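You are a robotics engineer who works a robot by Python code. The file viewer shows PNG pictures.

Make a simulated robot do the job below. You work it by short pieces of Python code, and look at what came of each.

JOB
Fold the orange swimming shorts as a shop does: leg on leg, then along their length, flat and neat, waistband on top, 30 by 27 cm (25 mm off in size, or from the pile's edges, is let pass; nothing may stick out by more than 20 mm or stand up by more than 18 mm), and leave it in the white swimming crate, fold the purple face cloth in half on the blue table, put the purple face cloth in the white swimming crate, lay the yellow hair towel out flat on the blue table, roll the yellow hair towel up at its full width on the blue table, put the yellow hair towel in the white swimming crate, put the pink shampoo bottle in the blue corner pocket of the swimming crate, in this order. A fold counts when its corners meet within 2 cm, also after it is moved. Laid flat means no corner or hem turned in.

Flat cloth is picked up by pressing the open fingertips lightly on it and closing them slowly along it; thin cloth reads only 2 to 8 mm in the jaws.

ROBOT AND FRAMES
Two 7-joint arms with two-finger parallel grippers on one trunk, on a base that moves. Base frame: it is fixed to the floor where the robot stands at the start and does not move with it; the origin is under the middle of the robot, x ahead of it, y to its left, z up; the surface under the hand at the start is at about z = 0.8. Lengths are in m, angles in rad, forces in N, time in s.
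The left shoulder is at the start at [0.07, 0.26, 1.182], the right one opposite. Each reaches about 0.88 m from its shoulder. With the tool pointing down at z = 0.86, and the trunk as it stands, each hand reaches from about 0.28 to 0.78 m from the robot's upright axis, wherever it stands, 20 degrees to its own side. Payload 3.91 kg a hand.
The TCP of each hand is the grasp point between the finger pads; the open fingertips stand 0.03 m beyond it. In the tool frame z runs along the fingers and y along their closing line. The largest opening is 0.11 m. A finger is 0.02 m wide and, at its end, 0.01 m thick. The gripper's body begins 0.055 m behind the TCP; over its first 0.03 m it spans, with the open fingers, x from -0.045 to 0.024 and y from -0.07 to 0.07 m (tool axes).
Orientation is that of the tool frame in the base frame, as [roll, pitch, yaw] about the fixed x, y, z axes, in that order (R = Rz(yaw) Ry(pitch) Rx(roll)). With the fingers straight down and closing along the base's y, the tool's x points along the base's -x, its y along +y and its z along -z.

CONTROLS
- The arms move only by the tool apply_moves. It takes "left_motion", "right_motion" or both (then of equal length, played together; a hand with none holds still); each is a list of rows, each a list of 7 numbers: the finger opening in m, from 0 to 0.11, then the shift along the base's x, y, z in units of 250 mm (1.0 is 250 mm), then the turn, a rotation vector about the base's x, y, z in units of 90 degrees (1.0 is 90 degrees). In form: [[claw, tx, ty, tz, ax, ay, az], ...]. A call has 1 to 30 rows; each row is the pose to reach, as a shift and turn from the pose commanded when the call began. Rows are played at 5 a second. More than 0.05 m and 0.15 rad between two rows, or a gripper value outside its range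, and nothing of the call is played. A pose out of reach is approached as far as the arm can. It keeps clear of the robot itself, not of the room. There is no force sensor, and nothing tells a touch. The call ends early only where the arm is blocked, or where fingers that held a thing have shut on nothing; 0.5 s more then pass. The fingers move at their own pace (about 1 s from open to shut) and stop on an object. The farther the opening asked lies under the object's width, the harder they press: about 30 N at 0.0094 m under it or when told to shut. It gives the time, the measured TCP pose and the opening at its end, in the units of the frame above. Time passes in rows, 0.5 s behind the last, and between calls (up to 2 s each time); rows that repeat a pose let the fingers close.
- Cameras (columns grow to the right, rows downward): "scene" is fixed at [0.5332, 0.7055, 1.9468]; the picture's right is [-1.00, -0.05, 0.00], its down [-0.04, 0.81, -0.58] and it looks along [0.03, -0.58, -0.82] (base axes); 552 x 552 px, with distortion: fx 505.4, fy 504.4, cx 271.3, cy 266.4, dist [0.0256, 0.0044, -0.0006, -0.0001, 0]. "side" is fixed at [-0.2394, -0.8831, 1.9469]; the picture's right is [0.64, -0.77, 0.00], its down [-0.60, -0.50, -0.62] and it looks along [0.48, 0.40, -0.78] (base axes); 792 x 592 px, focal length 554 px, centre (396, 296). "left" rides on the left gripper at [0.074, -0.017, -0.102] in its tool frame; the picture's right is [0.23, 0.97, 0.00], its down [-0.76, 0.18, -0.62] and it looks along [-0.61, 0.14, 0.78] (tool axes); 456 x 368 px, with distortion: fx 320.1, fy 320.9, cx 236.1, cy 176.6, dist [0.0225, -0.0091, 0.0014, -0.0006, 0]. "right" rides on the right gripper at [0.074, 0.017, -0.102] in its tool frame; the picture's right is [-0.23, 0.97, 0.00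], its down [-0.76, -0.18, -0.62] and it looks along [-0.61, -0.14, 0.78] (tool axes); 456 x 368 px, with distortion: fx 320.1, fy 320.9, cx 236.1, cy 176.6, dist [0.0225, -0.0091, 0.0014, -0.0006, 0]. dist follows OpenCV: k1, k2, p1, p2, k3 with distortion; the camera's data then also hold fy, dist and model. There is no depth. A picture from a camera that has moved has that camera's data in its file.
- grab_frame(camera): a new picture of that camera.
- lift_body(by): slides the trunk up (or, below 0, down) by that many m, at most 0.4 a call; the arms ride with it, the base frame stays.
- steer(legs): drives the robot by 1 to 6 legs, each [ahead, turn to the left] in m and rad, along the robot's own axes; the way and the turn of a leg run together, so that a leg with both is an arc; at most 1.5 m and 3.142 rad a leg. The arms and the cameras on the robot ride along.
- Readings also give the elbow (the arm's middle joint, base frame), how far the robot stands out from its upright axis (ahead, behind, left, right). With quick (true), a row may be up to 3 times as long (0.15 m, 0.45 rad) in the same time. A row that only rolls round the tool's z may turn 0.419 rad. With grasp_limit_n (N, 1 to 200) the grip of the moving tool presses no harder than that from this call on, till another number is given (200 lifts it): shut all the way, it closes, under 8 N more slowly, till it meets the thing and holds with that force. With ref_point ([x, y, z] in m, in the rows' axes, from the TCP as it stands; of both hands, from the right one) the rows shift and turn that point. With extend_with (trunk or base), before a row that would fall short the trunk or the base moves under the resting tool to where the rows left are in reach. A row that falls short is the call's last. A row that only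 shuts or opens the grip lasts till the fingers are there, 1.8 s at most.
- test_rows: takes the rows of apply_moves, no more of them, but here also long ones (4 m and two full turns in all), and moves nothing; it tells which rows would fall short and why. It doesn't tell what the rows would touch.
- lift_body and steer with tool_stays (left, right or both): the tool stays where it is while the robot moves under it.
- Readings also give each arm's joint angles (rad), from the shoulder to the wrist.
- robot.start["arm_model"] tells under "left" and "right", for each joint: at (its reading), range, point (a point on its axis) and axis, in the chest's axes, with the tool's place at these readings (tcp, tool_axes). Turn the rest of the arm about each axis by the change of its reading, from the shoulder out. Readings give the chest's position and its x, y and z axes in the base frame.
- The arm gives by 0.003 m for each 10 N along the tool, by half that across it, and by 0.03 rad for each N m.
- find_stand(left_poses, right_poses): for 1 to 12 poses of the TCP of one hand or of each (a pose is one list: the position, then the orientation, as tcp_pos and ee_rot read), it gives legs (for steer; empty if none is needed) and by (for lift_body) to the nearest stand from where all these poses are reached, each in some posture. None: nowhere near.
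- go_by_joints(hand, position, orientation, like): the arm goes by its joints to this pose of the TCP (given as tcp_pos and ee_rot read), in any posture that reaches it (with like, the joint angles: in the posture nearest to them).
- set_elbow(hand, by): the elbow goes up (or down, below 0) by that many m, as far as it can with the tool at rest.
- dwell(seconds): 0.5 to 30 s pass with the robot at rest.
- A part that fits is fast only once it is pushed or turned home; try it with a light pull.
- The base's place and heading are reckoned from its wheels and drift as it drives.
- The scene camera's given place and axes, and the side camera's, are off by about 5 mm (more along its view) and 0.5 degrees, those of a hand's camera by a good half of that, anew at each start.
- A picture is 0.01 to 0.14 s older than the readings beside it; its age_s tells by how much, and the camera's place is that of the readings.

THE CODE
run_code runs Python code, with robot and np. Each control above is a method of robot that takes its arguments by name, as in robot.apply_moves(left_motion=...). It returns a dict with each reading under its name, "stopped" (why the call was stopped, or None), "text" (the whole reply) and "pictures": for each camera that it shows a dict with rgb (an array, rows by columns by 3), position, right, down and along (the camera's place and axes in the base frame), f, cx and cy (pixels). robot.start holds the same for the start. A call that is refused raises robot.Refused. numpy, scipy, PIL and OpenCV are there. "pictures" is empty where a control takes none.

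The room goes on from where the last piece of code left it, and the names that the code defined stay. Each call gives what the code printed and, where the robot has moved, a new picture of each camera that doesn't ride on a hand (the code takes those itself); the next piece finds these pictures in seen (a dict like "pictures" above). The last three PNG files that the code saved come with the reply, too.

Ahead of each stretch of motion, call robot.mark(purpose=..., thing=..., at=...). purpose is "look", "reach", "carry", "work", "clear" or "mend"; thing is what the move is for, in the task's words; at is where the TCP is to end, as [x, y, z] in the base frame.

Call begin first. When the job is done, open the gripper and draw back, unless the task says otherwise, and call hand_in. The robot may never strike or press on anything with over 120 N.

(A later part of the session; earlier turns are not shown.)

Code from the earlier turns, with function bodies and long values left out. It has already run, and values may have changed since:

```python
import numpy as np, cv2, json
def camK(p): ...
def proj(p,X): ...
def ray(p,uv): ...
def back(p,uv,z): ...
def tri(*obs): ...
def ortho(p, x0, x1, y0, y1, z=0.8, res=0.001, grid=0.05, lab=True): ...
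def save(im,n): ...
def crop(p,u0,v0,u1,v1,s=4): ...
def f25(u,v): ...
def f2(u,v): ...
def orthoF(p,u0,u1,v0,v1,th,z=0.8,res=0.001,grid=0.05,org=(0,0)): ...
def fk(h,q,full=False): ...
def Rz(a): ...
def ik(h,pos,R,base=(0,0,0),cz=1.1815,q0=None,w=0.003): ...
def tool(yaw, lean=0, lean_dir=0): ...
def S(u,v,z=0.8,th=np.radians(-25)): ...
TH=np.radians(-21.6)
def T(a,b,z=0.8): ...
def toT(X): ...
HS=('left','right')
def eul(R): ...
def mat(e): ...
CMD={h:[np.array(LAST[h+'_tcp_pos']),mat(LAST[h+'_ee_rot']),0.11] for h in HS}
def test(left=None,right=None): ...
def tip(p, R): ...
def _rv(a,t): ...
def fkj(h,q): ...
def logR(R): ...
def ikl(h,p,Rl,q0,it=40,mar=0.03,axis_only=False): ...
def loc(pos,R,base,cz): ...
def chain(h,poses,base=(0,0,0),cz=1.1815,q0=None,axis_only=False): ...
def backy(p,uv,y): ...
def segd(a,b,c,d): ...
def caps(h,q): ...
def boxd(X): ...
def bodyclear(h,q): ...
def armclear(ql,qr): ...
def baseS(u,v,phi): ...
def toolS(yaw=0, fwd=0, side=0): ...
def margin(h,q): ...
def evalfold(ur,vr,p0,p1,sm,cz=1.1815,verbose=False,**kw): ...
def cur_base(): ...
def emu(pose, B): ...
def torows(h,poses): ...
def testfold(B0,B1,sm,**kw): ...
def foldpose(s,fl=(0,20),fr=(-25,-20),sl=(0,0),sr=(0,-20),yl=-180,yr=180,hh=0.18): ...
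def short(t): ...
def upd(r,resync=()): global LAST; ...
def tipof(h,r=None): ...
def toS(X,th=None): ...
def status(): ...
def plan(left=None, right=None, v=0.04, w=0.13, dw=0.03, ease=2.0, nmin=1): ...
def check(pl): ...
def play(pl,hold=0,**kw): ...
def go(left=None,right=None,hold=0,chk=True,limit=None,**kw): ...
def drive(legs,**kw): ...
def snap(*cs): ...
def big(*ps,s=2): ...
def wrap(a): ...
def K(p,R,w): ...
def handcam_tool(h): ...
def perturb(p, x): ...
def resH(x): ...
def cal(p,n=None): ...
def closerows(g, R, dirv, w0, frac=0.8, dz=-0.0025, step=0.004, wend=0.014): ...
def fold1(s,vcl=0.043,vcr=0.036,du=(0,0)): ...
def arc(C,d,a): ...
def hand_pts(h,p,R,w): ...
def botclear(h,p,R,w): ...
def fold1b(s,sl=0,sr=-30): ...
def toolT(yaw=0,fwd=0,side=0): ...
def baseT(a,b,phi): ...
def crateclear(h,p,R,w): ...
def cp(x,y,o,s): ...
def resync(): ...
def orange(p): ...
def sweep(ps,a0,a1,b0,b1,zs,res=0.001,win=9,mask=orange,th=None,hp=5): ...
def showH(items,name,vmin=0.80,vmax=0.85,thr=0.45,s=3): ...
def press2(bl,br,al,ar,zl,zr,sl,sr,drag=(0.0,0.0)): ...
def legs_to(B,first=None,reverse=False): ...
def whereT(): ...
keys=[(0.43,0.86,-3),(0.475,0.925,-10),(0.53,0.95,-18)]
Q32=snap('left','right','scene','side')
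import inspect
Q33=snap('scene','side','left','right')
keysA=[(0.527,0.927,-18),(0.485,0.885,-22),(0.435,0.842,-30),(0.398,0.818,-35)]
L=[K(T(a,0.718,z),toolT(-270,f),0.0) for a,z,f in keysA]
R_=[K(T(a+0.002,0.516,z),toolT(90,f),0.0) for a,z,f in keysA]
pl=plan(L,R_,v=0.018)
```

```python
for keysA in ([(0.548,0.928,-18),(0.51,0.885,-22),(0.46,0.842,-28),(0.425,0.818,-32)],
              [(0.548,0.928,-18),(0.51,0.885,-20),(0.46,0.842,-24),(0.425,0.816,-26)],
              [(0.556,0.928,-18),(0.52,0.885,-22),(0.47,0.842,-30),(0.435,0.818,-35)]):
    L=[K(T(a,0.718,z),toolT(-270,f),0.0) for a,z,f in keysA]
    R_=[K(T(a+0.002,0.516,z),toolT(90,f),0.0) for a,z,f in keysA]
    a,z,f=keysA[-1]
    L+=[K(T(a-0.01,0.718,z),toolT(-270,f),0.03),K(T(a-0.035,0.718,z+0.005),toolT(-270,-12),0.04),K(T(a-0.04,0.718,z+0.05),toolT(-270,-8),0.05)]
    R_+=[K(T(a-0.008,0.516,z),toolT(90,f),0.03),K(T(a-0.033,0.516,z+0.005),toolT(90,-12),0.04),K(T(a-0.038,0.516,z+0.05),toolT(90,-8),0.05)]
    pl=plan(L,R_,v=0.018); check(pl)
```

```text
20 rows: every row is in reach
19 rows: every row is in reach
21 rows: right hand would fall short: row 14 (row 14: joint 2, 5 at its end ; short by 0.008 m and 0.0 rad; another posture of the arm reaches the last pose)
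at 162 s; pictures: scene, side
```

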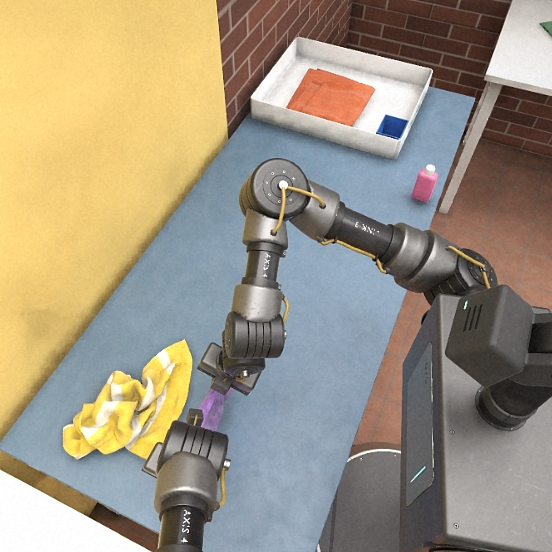

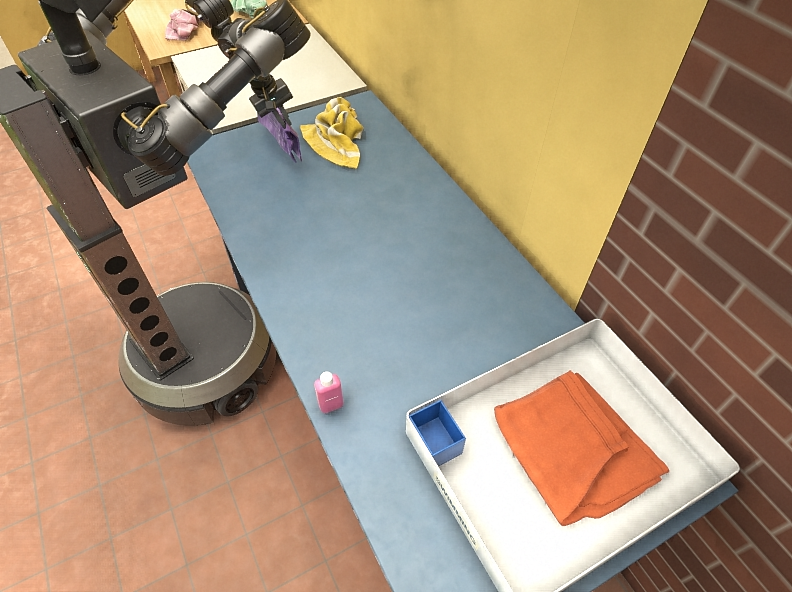

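```python
keysA=[(0.548,0.930,-18),(0.51,0.887,-22),(0.46,0.843,-28),(0.423,0.816,-32)]
L=[K(T(a,0.718,z),toolT(-270,f),0.0) for a,z,f in keysA]
R_=[K(T(a+0.002,0.516,z),toolT(90,f),0.0) for a,z,f in keysA]
robot.mark(purpose='work',thing='purple face cloth',at=[float(x) for x in R_[-1][0]])
go(L,R_,v=0.016)
Q34=snap('scene','side','left','right')
save(big(Q34['left'],Q34['right']),'a.png'); save(crop(Q34['side'],205,95,325,195,8),'b.png'); save(crop(Q34['scene'],150,340,310,500,6),'c.png')
```

```text
15 rows: every row is in reach
t 165.4 stopped None base [0.204, 0.4447, -0.143] chest z 1.1828
  left tcp [0.6428, 0.5169, 0.8416] err mm [-0.  -0.8  0.2] rot err [-0.     0.005 -0.003] w 0.007 q [1.662, 0.183, -2.231, 2.356, -1.215, -0.901, -1.223]
  right tcp [0.5701, 0.3294, 0.8411] err mm [-0.2  0.2 -0.3] rot err [ 0.006  0.005 -0.   ] w 0.0065 q [1.754, -0.407, -2.276, 2.244, -1.395, -0.492, 2.93]
at 166 s; pictures: scene, side, a.png, b.png, c.png
```

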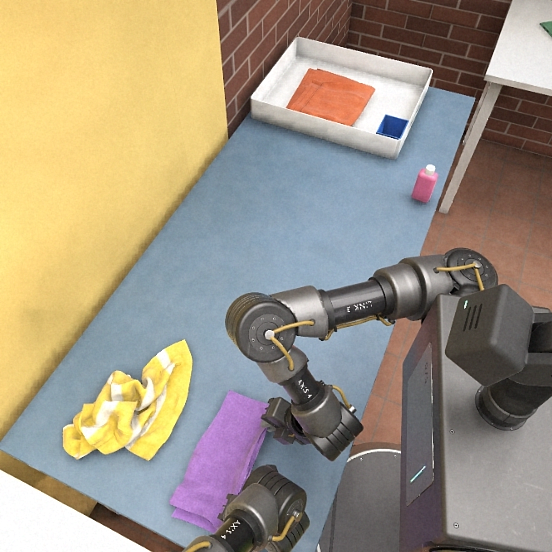

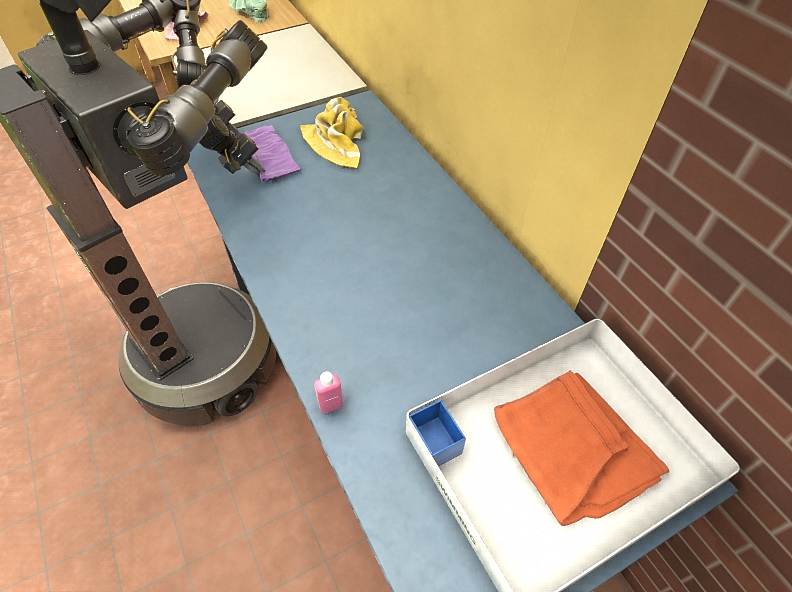

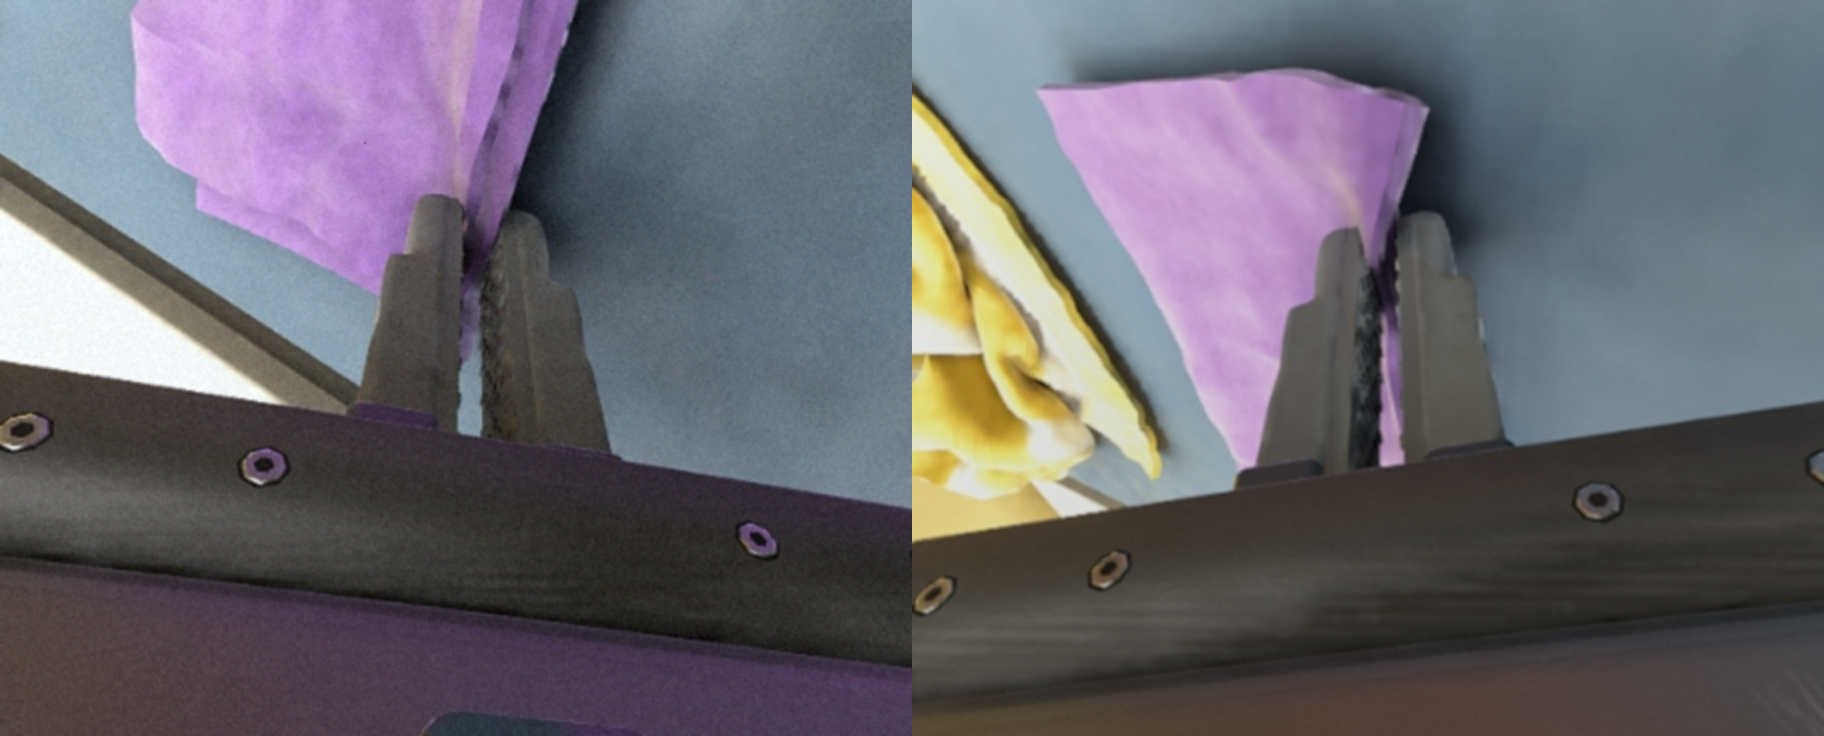

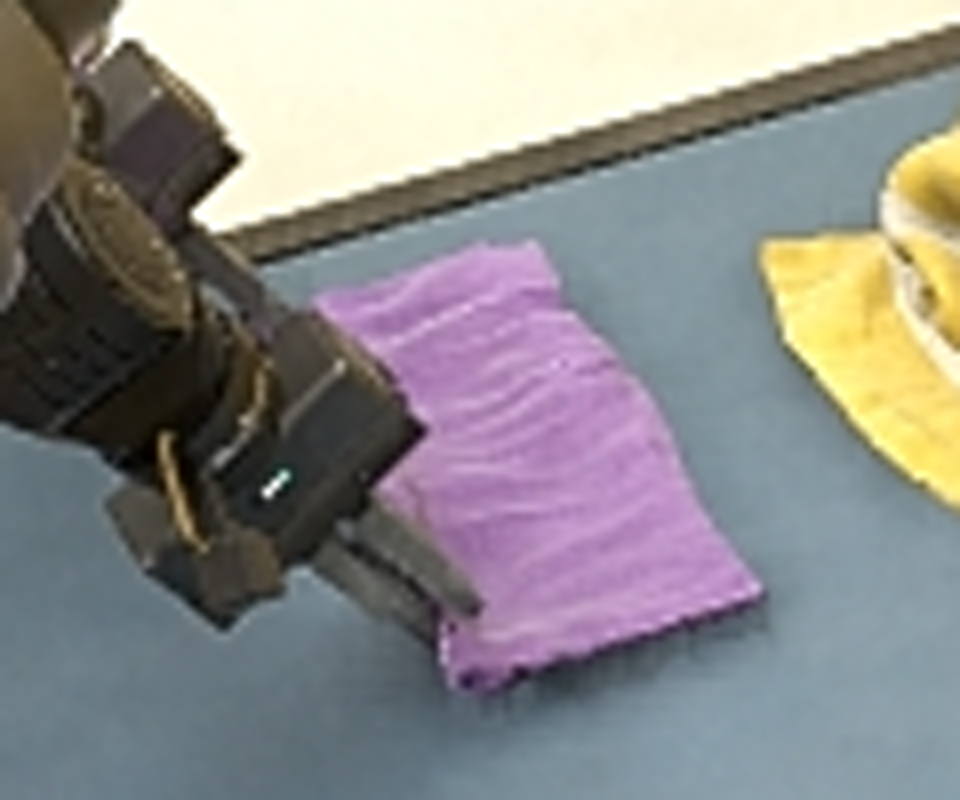

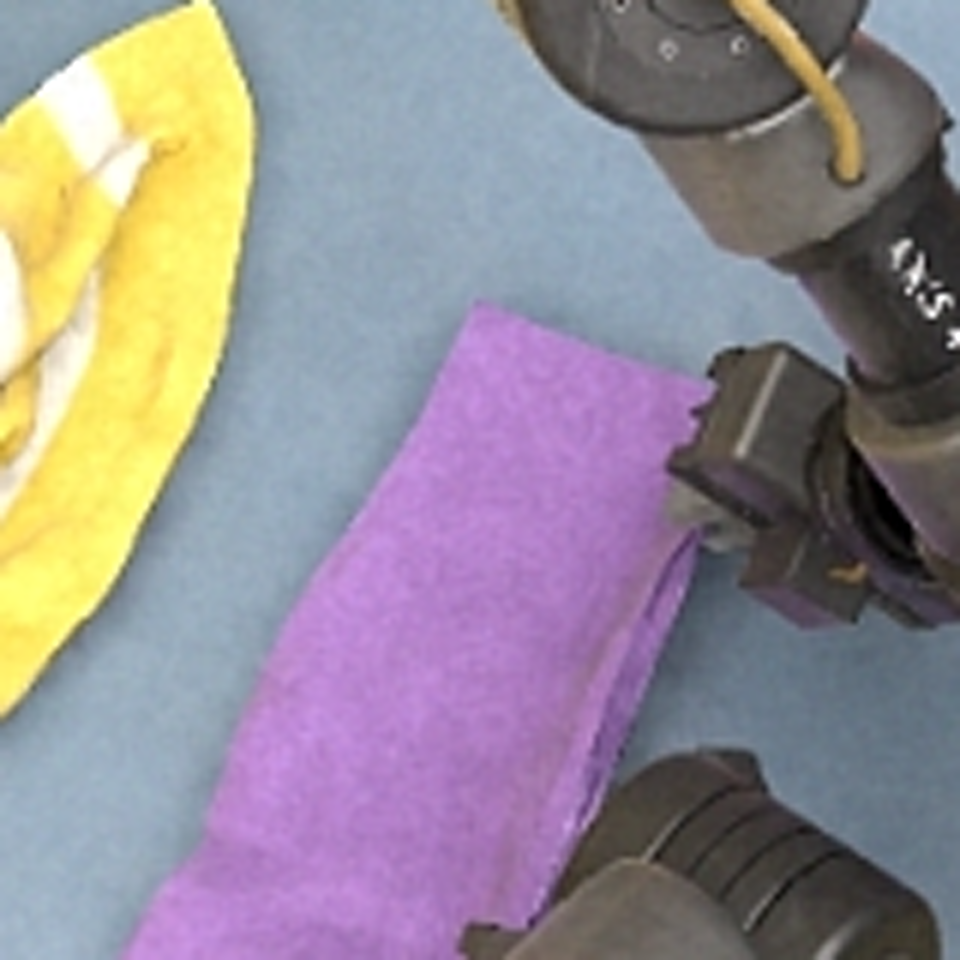

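```python
a=orthoF(Q34['scene'],0.34,0.58,0.42,0.82,TH,0.806,0.0005,0.02)
b=orthoF(cal(Q34['left']),0.37,0.61,0.42,0.82,TH,0.806,0.0005,0.02)
c=orthoF(cal(Q34['right']),0.37,0.61,0.42,0.82,TH,0.806,0.0005,0.02)
d=orthoF(Q34['side'],0.34,0.58,0.42,0.82,TH,0.806,0.0005,0.02)
save(np.vstack([np.hstack([a,d]),np.hstack([b,c])]),'a.png')
save(crop(Q34['left'],40,0,240,170,5),'b.png'); save(crop(Q34['scene'],155,470,235,545,11),'c.png')
```

```text
at 166 s; pictures: a.png, b.png, c.png
```

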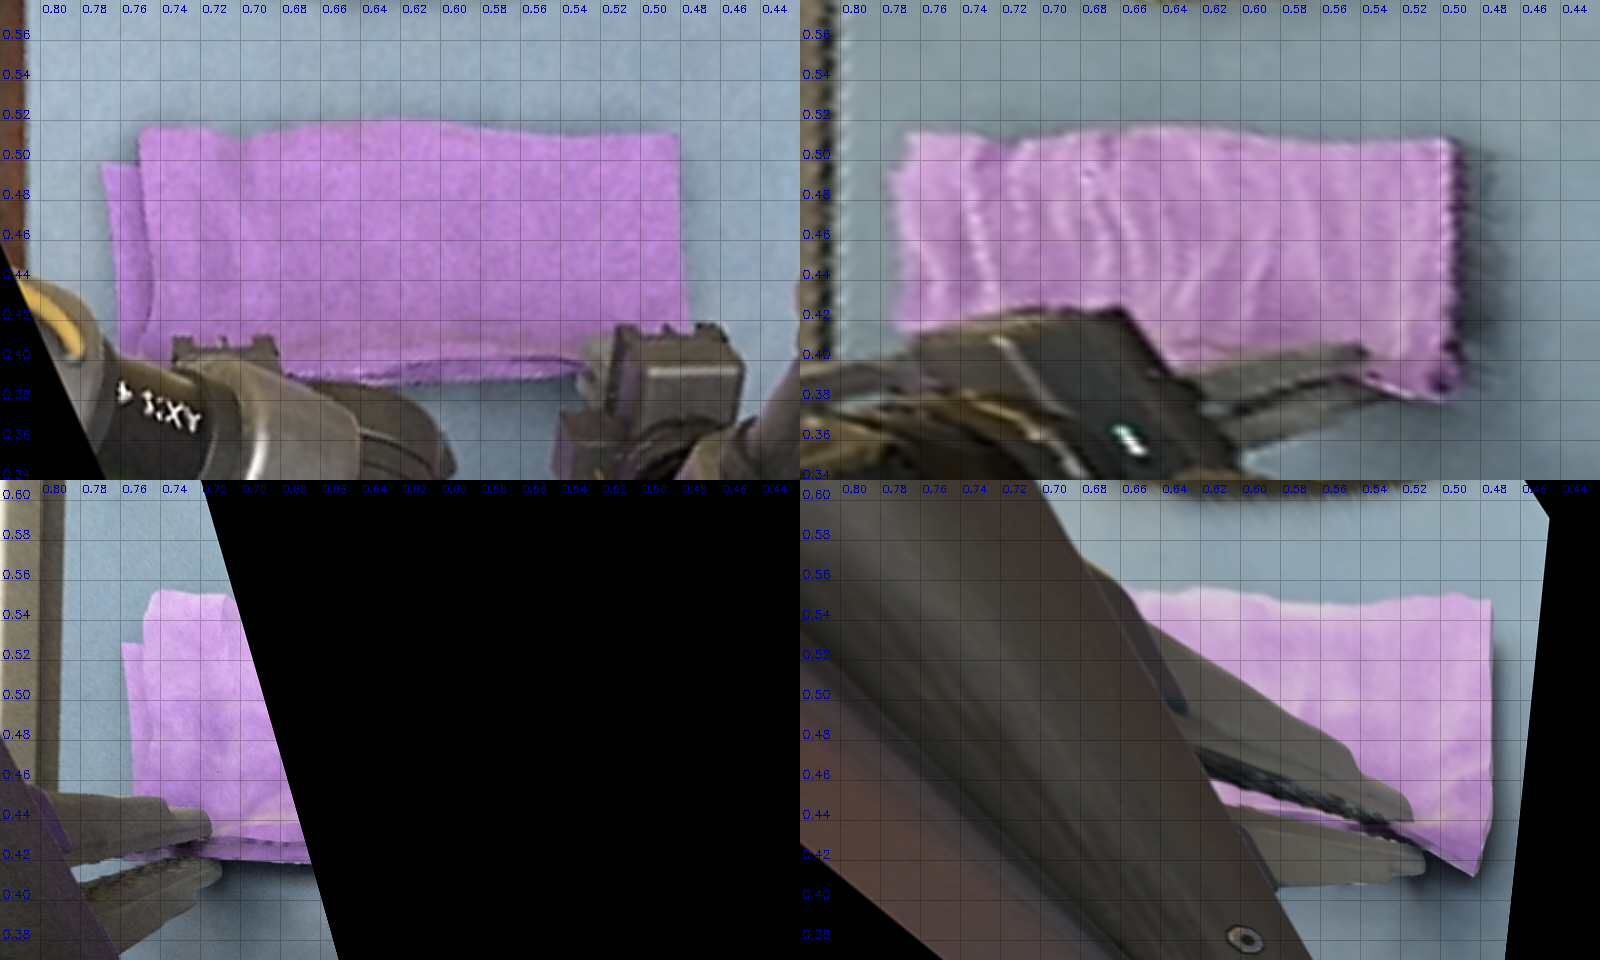

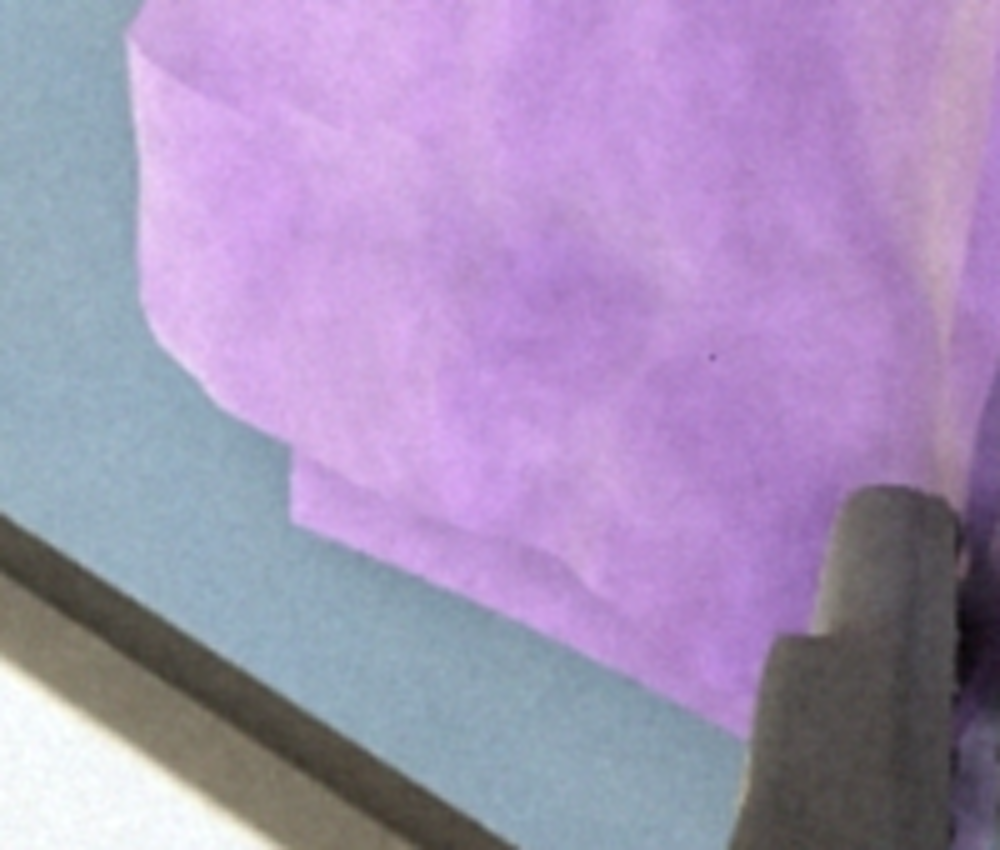

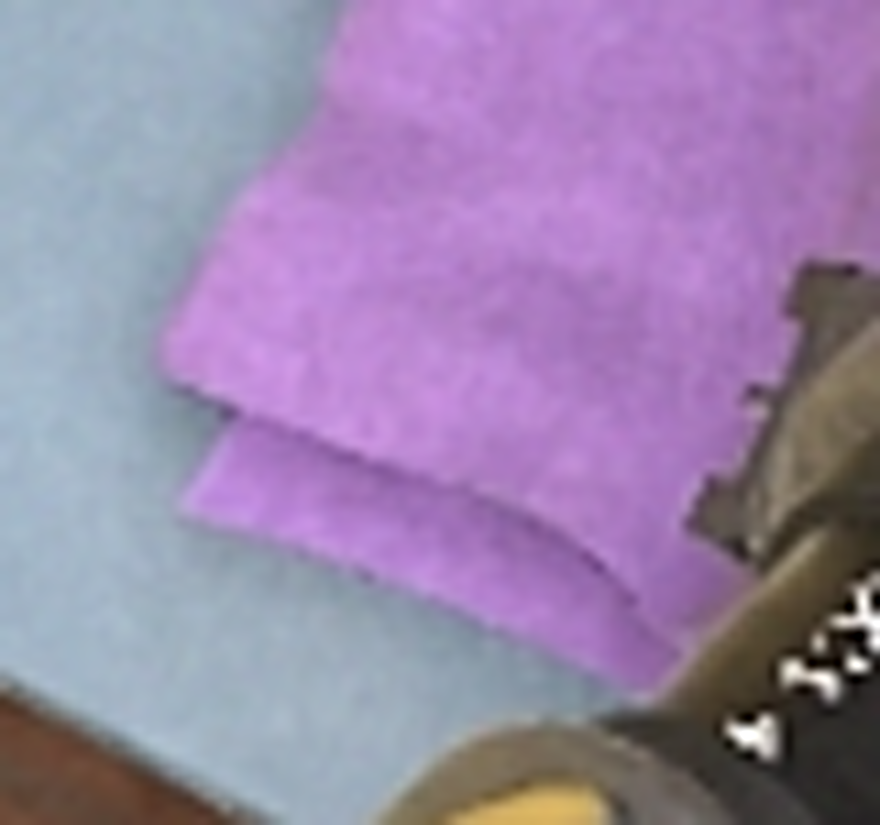

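```python
for (a,z,f,db) in [(0.385,0.816,-26,0),(0.385,0.816,-24,-0.01),(0.385,0.816,-28,-0.02),(0.375,0.816,-24,-0.02),(0.38,0.816,-20,0)]:
    L=[K(T(a,0.718+db,z),toolT(-270,f),0.0),K(T(a-0.035,0.718+db,z),toolT(-270,-8),0.035)]
    R_=[K(T(a+0.002,0.516+db,z),toolT(90,f),0.0),K(T(a-0.033,0.516+db,z),toolT(90,-8),0.035)]
    print(a,z,f,db); check(plan(L,R_,v=0.012))
save(crop(Q34['right'],40,10,290,190,5),'b.png'); save(crop(Q34['left'],150,0,320,190,5),'c.png')
```

```text
0.385 0.816 -26 0
8 rows: every row is in reach
0.385 0.816 -24 -0.01
8 rows: every row is in reach
0.385 0.816 -28 -0.02
9 rows: right hand would fall short: row 4, 5 (row 4: joint 2, 5, 7 at its end ; short by 0.007 m and 0.0 rad; another posture of the arm reaches the last pose)
0.375 0.816 -24 -0.02
9 rows: every row is in reach
0.38 0.816 -20 0
8 rows: every row is in reach
at 166 s; pictures: scene, side, b.png, c.png
```

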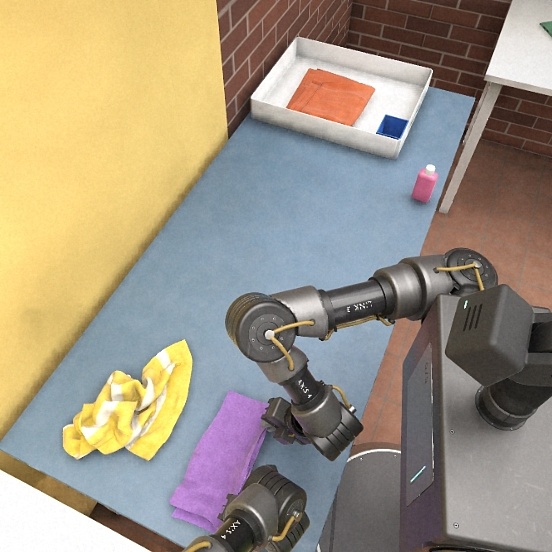

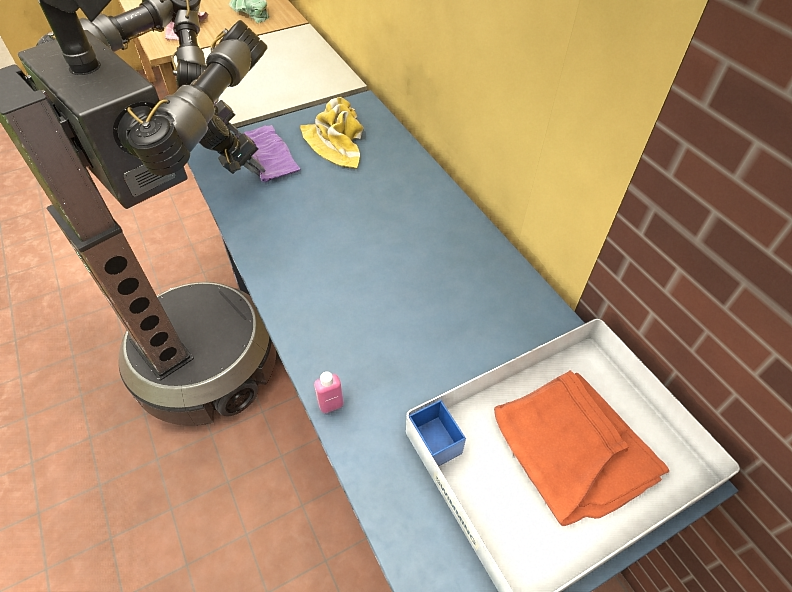

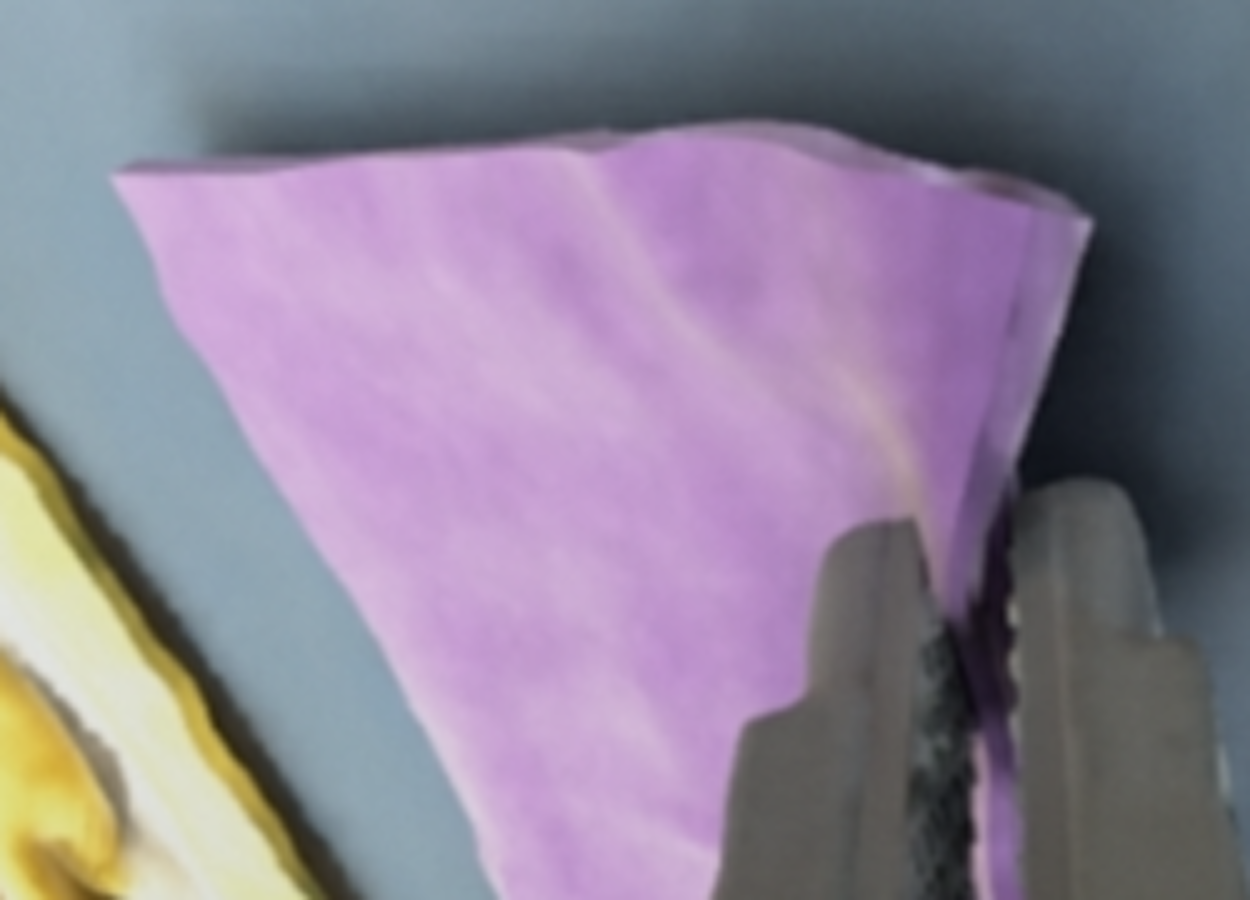

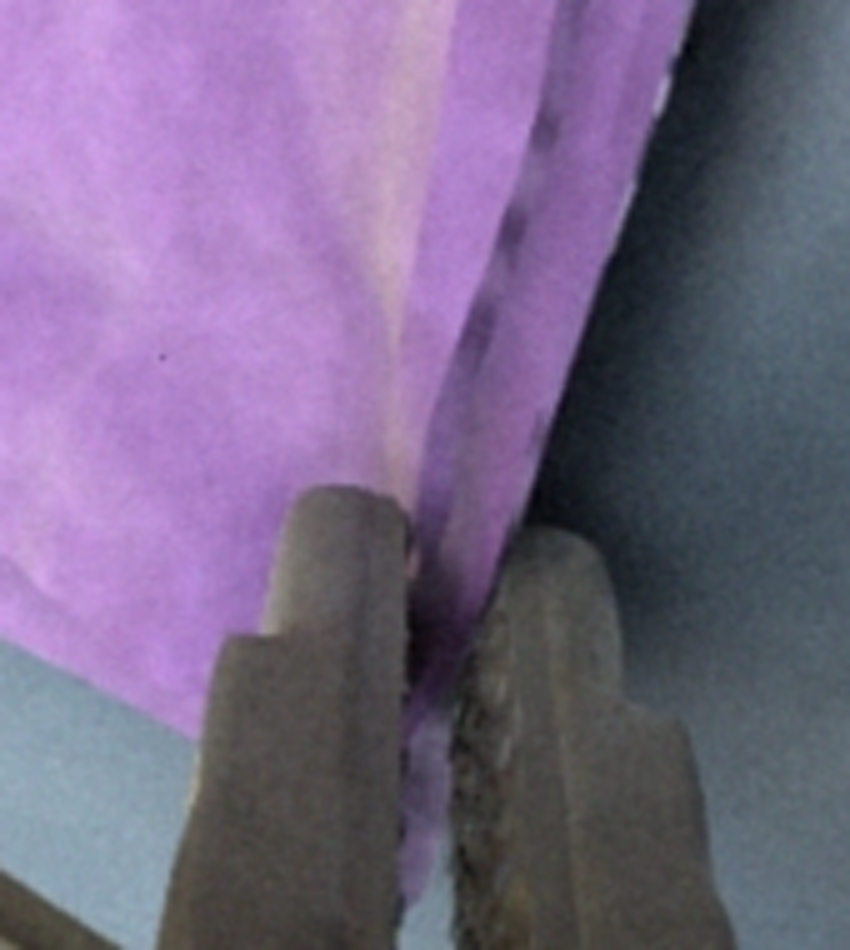

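```python
L=[K(T(0.383,0.716,0.816),toolT(-270,-26),0.0)]
R_=[K(T(0.387,0.514,0.816),toolT(90,-26),0.0)]
robot.mark(purpose='work',thing='purple face cloth',at=[float(x) for x in R_[-1][0]])
go(L,R_,v=0.012)
Q35=snap('scene','side','left','right')
def view4(Q,a0,a1,b0,b1,z=0.806,res=0.0005,da=0.03,db=-0.01,name='a.png',grid=0.02):
    a=orthoF(Q['scene'],a0,a1,b0,b1,TH,z,res,grid); d=orthoF(Q['side'],a0,a1,b0,b1,TH,z,res,grid)
    b=orthoF(cal(Q['left']),a0+da,a1+da,b0+db,b1+db,TH,z,res,grid); c=orthoF(cal(Q['right']),a0+da,a1+da,b0+db,b1+db,TH,z,res,grid)
    H=min(x.shape[0] for x in (a,b,c,d)); W=min(x.shape[1] for x in (a,b,c,d)); a,b,c,d=[x[:H,:W] for x in (a,b,c,d)]
    save(np.vstack([np.hstack([a,d]),np.hstack([b,c])]),name)
view4(Q35,0.30,0.54,0.42,0.82)
save(big(Q35['left'],Q35['right']),'b.png')
```

```text
6 rows: every row is in reach
t 167.2 stopped None base [0.204, 0.4447, -0.143] chest z 1.1821
  left tcp [0.6068, 0.5294, 0.8435] err mm [-0.7 -0.2  0.5] rot err [-0.004 -0.    -0.002] w 0.007 q [1.696, 0.122, -2.262, 2.45, -1.232, -0.829, -1.079]
  right tcp [0.5369, 0.3411, 0.8425] err mm [ 0.1  0.8 -0.5] rot err [ 0.002 -0.001 -0.002] w 0.0065 q [1.754, -0.408, -2.21, 2.304, -1.372, -0.438, 2.958]
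at 167 s; pictures: scene, side, a.png, b.png
```

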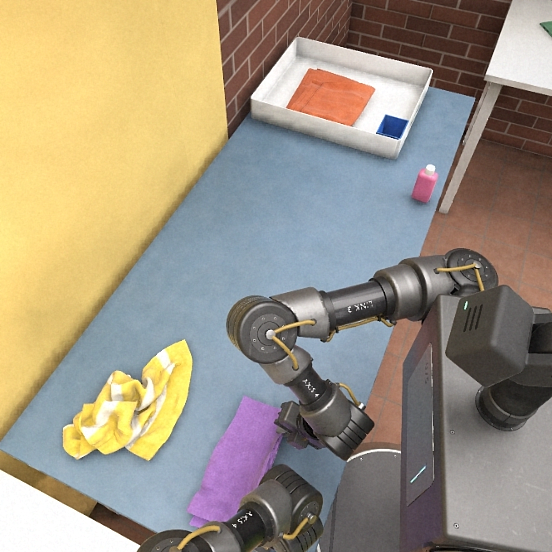

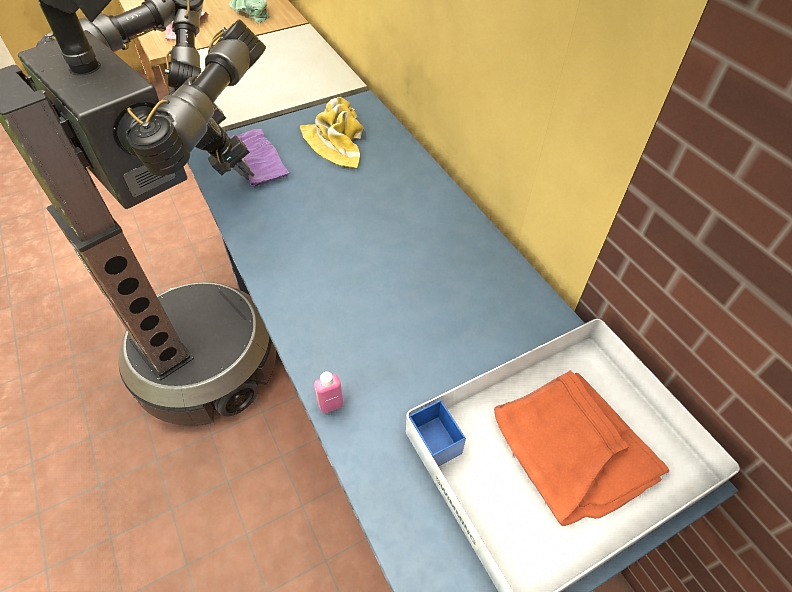

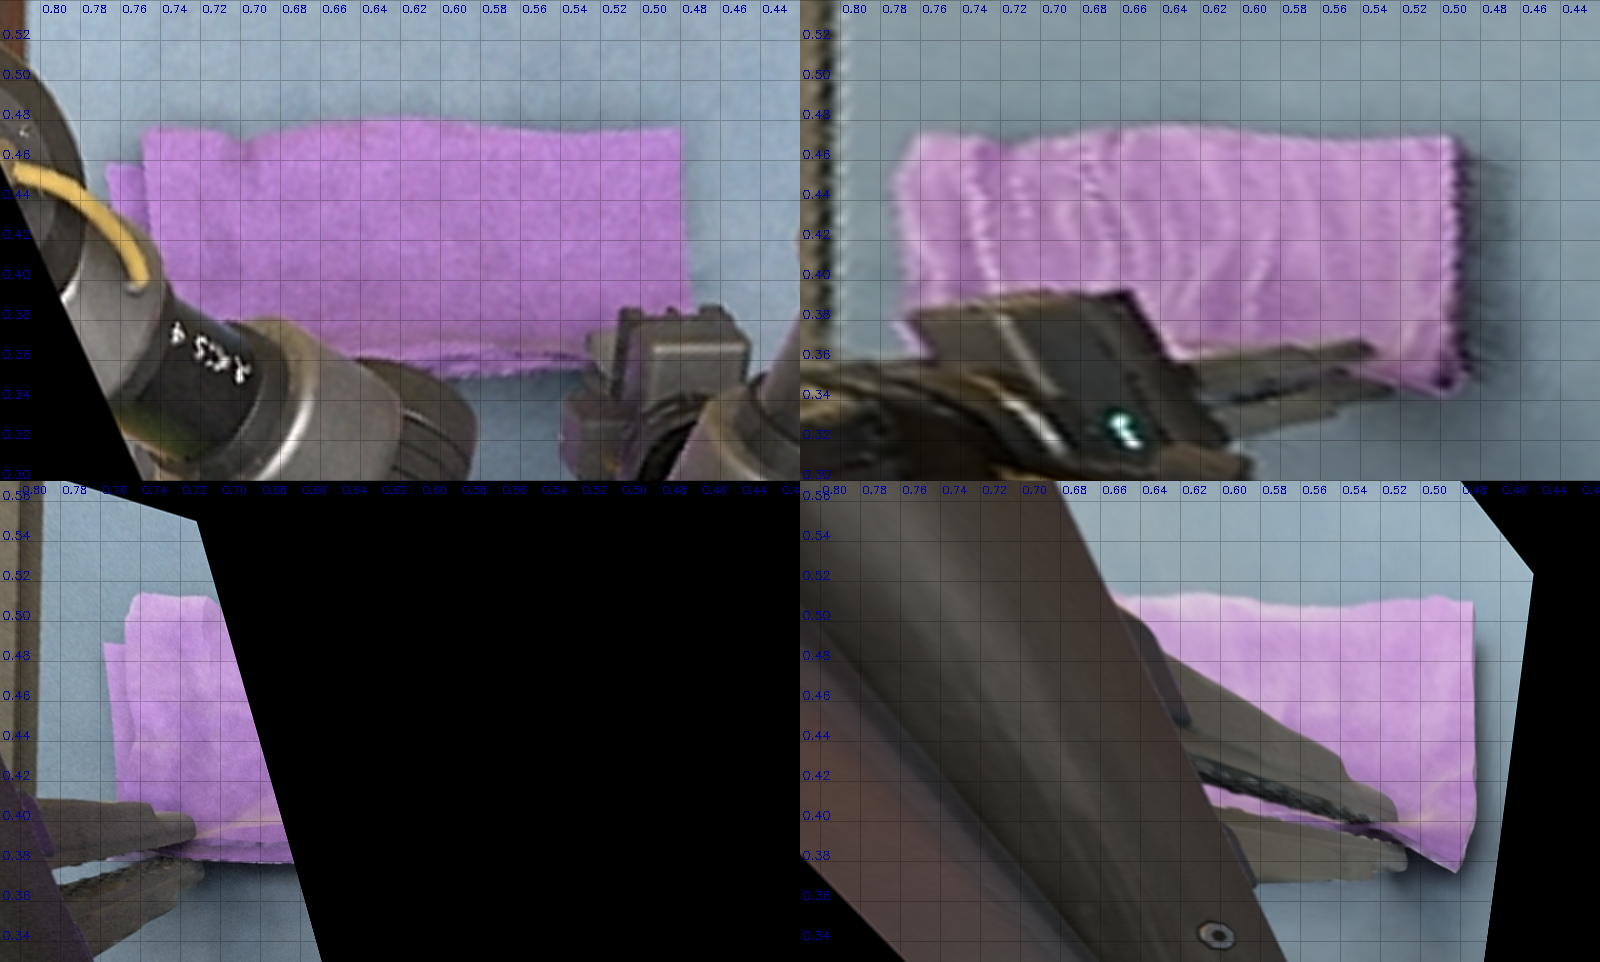

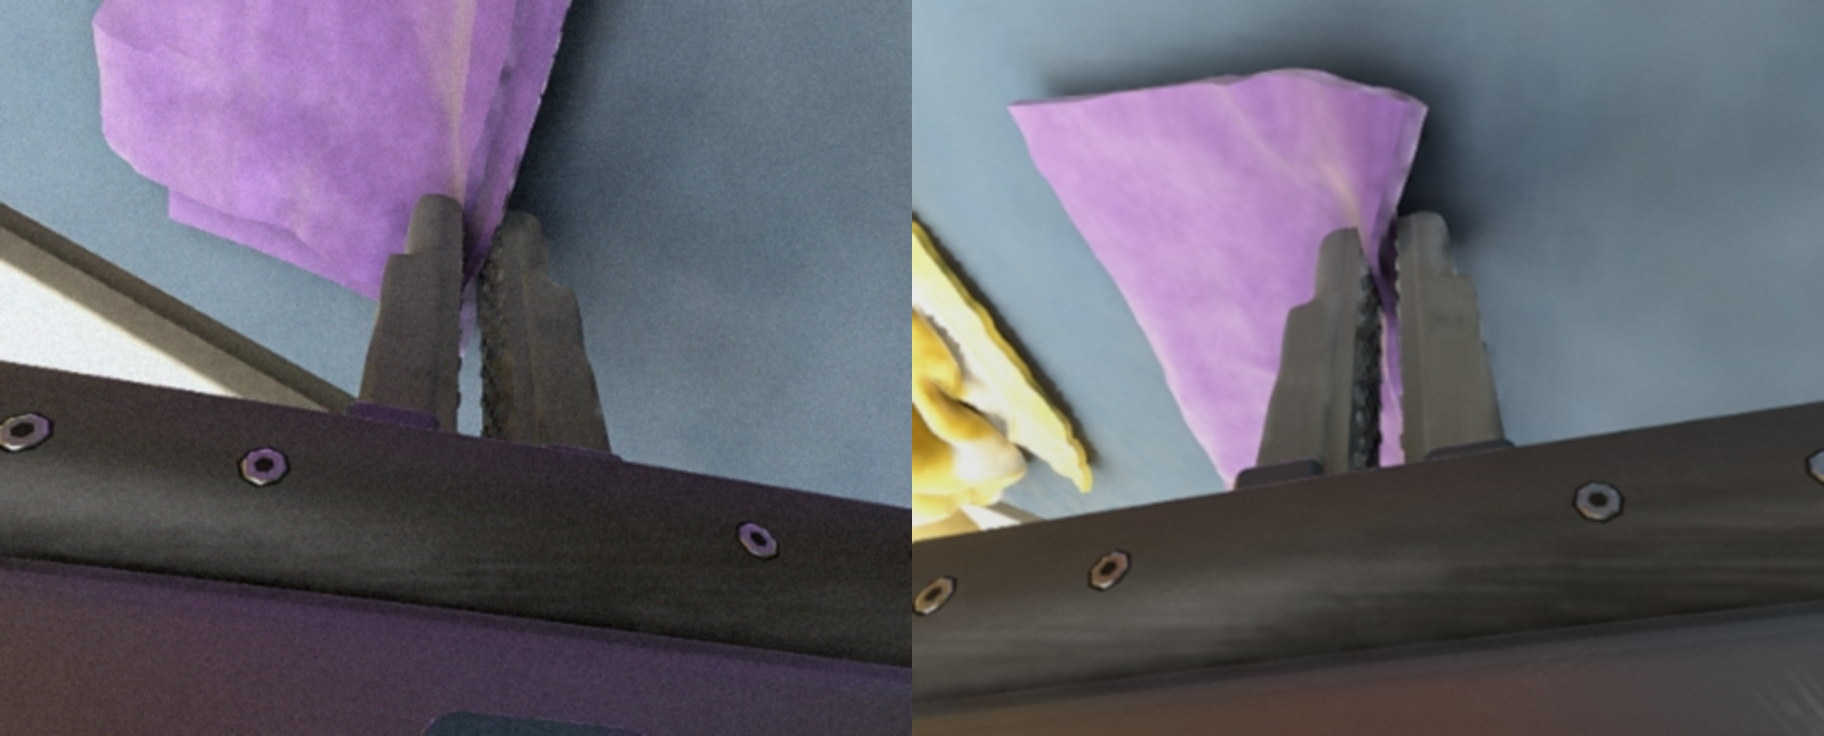

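```python
L=[K(T(0.380,0.716,0.8175),toolT(-270,-22),0.026),K(T(0.358,0.716,0.8145),toolT(-270,-8),0.026),K(T(0.338,0.716,0.816),toolT(-270,-3),0.026),K(T(0.345,0.718,0.85),toolT(-270,-3),0.026),K(T(0.44,0.724,0.865),toolT(-270,-6),0.02),K(T(0.50,0.728,0.845),toolT(-270,-8),0.014)]
R_=[K(T(0.384,0.514,0.8175),toolT(90,-22),0.026),K(T(0.362,0.514,0.8145),toolT(90,-8),0.026),K(T(0.342,0.514,0.816),toolT(90,-3),0.026),K(T(0.349,0.512,0.85),toolT(90,-3),0.026),K(T(0.43,0.505,0.865),toolT(90,-6),0.02),K(T(0.485,0.50,0.845),toolT(90,-8),0.014)]
p1=plan(L[:3],R_[:3],v=0.009,dw=0.012,ease=1)
sv={h:list(CMD[h]) for h in HS}
for h in HS: CMD[h]=list(p1[h][-1])
p2=plan(L[3:],R_[3:],v=0.03,ease=1.5)
for h in HS: CMD[h]=sv[h]
pl={h:p1[h]+p2[h] for h in HS}
def chainplans(*specs):
    # specs: (left keys, right keys, kwargs); returns one joined plan
    sv={h:list(CMD[h]) for h in HS}; out={}
    for l,r,kw in specs:
        p=plan(l,r,**kw)
        for h in p: out.setdefault(h,[]).extend(p[h]); CMD[h]=list(p[h][-1])
    for h in HS: CMD[h]=sv[h]
    return out
if check(pl):
    robot.mark(purpose='work',thing='purple face cloth',at=[float(x) for x in L[-1][0]])
    play(pl)
    Q36=snap('scene','side','left','right')
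    view4(Q36,0.30,0.54,0.42,0.82)
    save(big(Q36['left'],Q36['right']),'b.png')
```

```text
16 rows: every row is in reach
t 170.9 stopped None base [0.204, 0.4447, -0.143] chest z 1.182
  left tcp [0.7289, 0.4949, 0.8745] err mm [-0.1  0.5 -0.2] rot err [ 0.001  0.003 -0.002] w 0.015 q [1.787, 0.279, -2.086, 1.854, -1.045, -0.054, -1.836]
  right tcp [0.6308, 0.2877, 0.8745] err mm [-0.3 -0.2 -0.2] rot err [-0.002  0.003  0.002] w 0.0145 q [1.801, 0.134, -2.066, 2.037, -1.127, -0.113, 2.08]
at 171 s; pictures: scene, side, a.png, b.png
```

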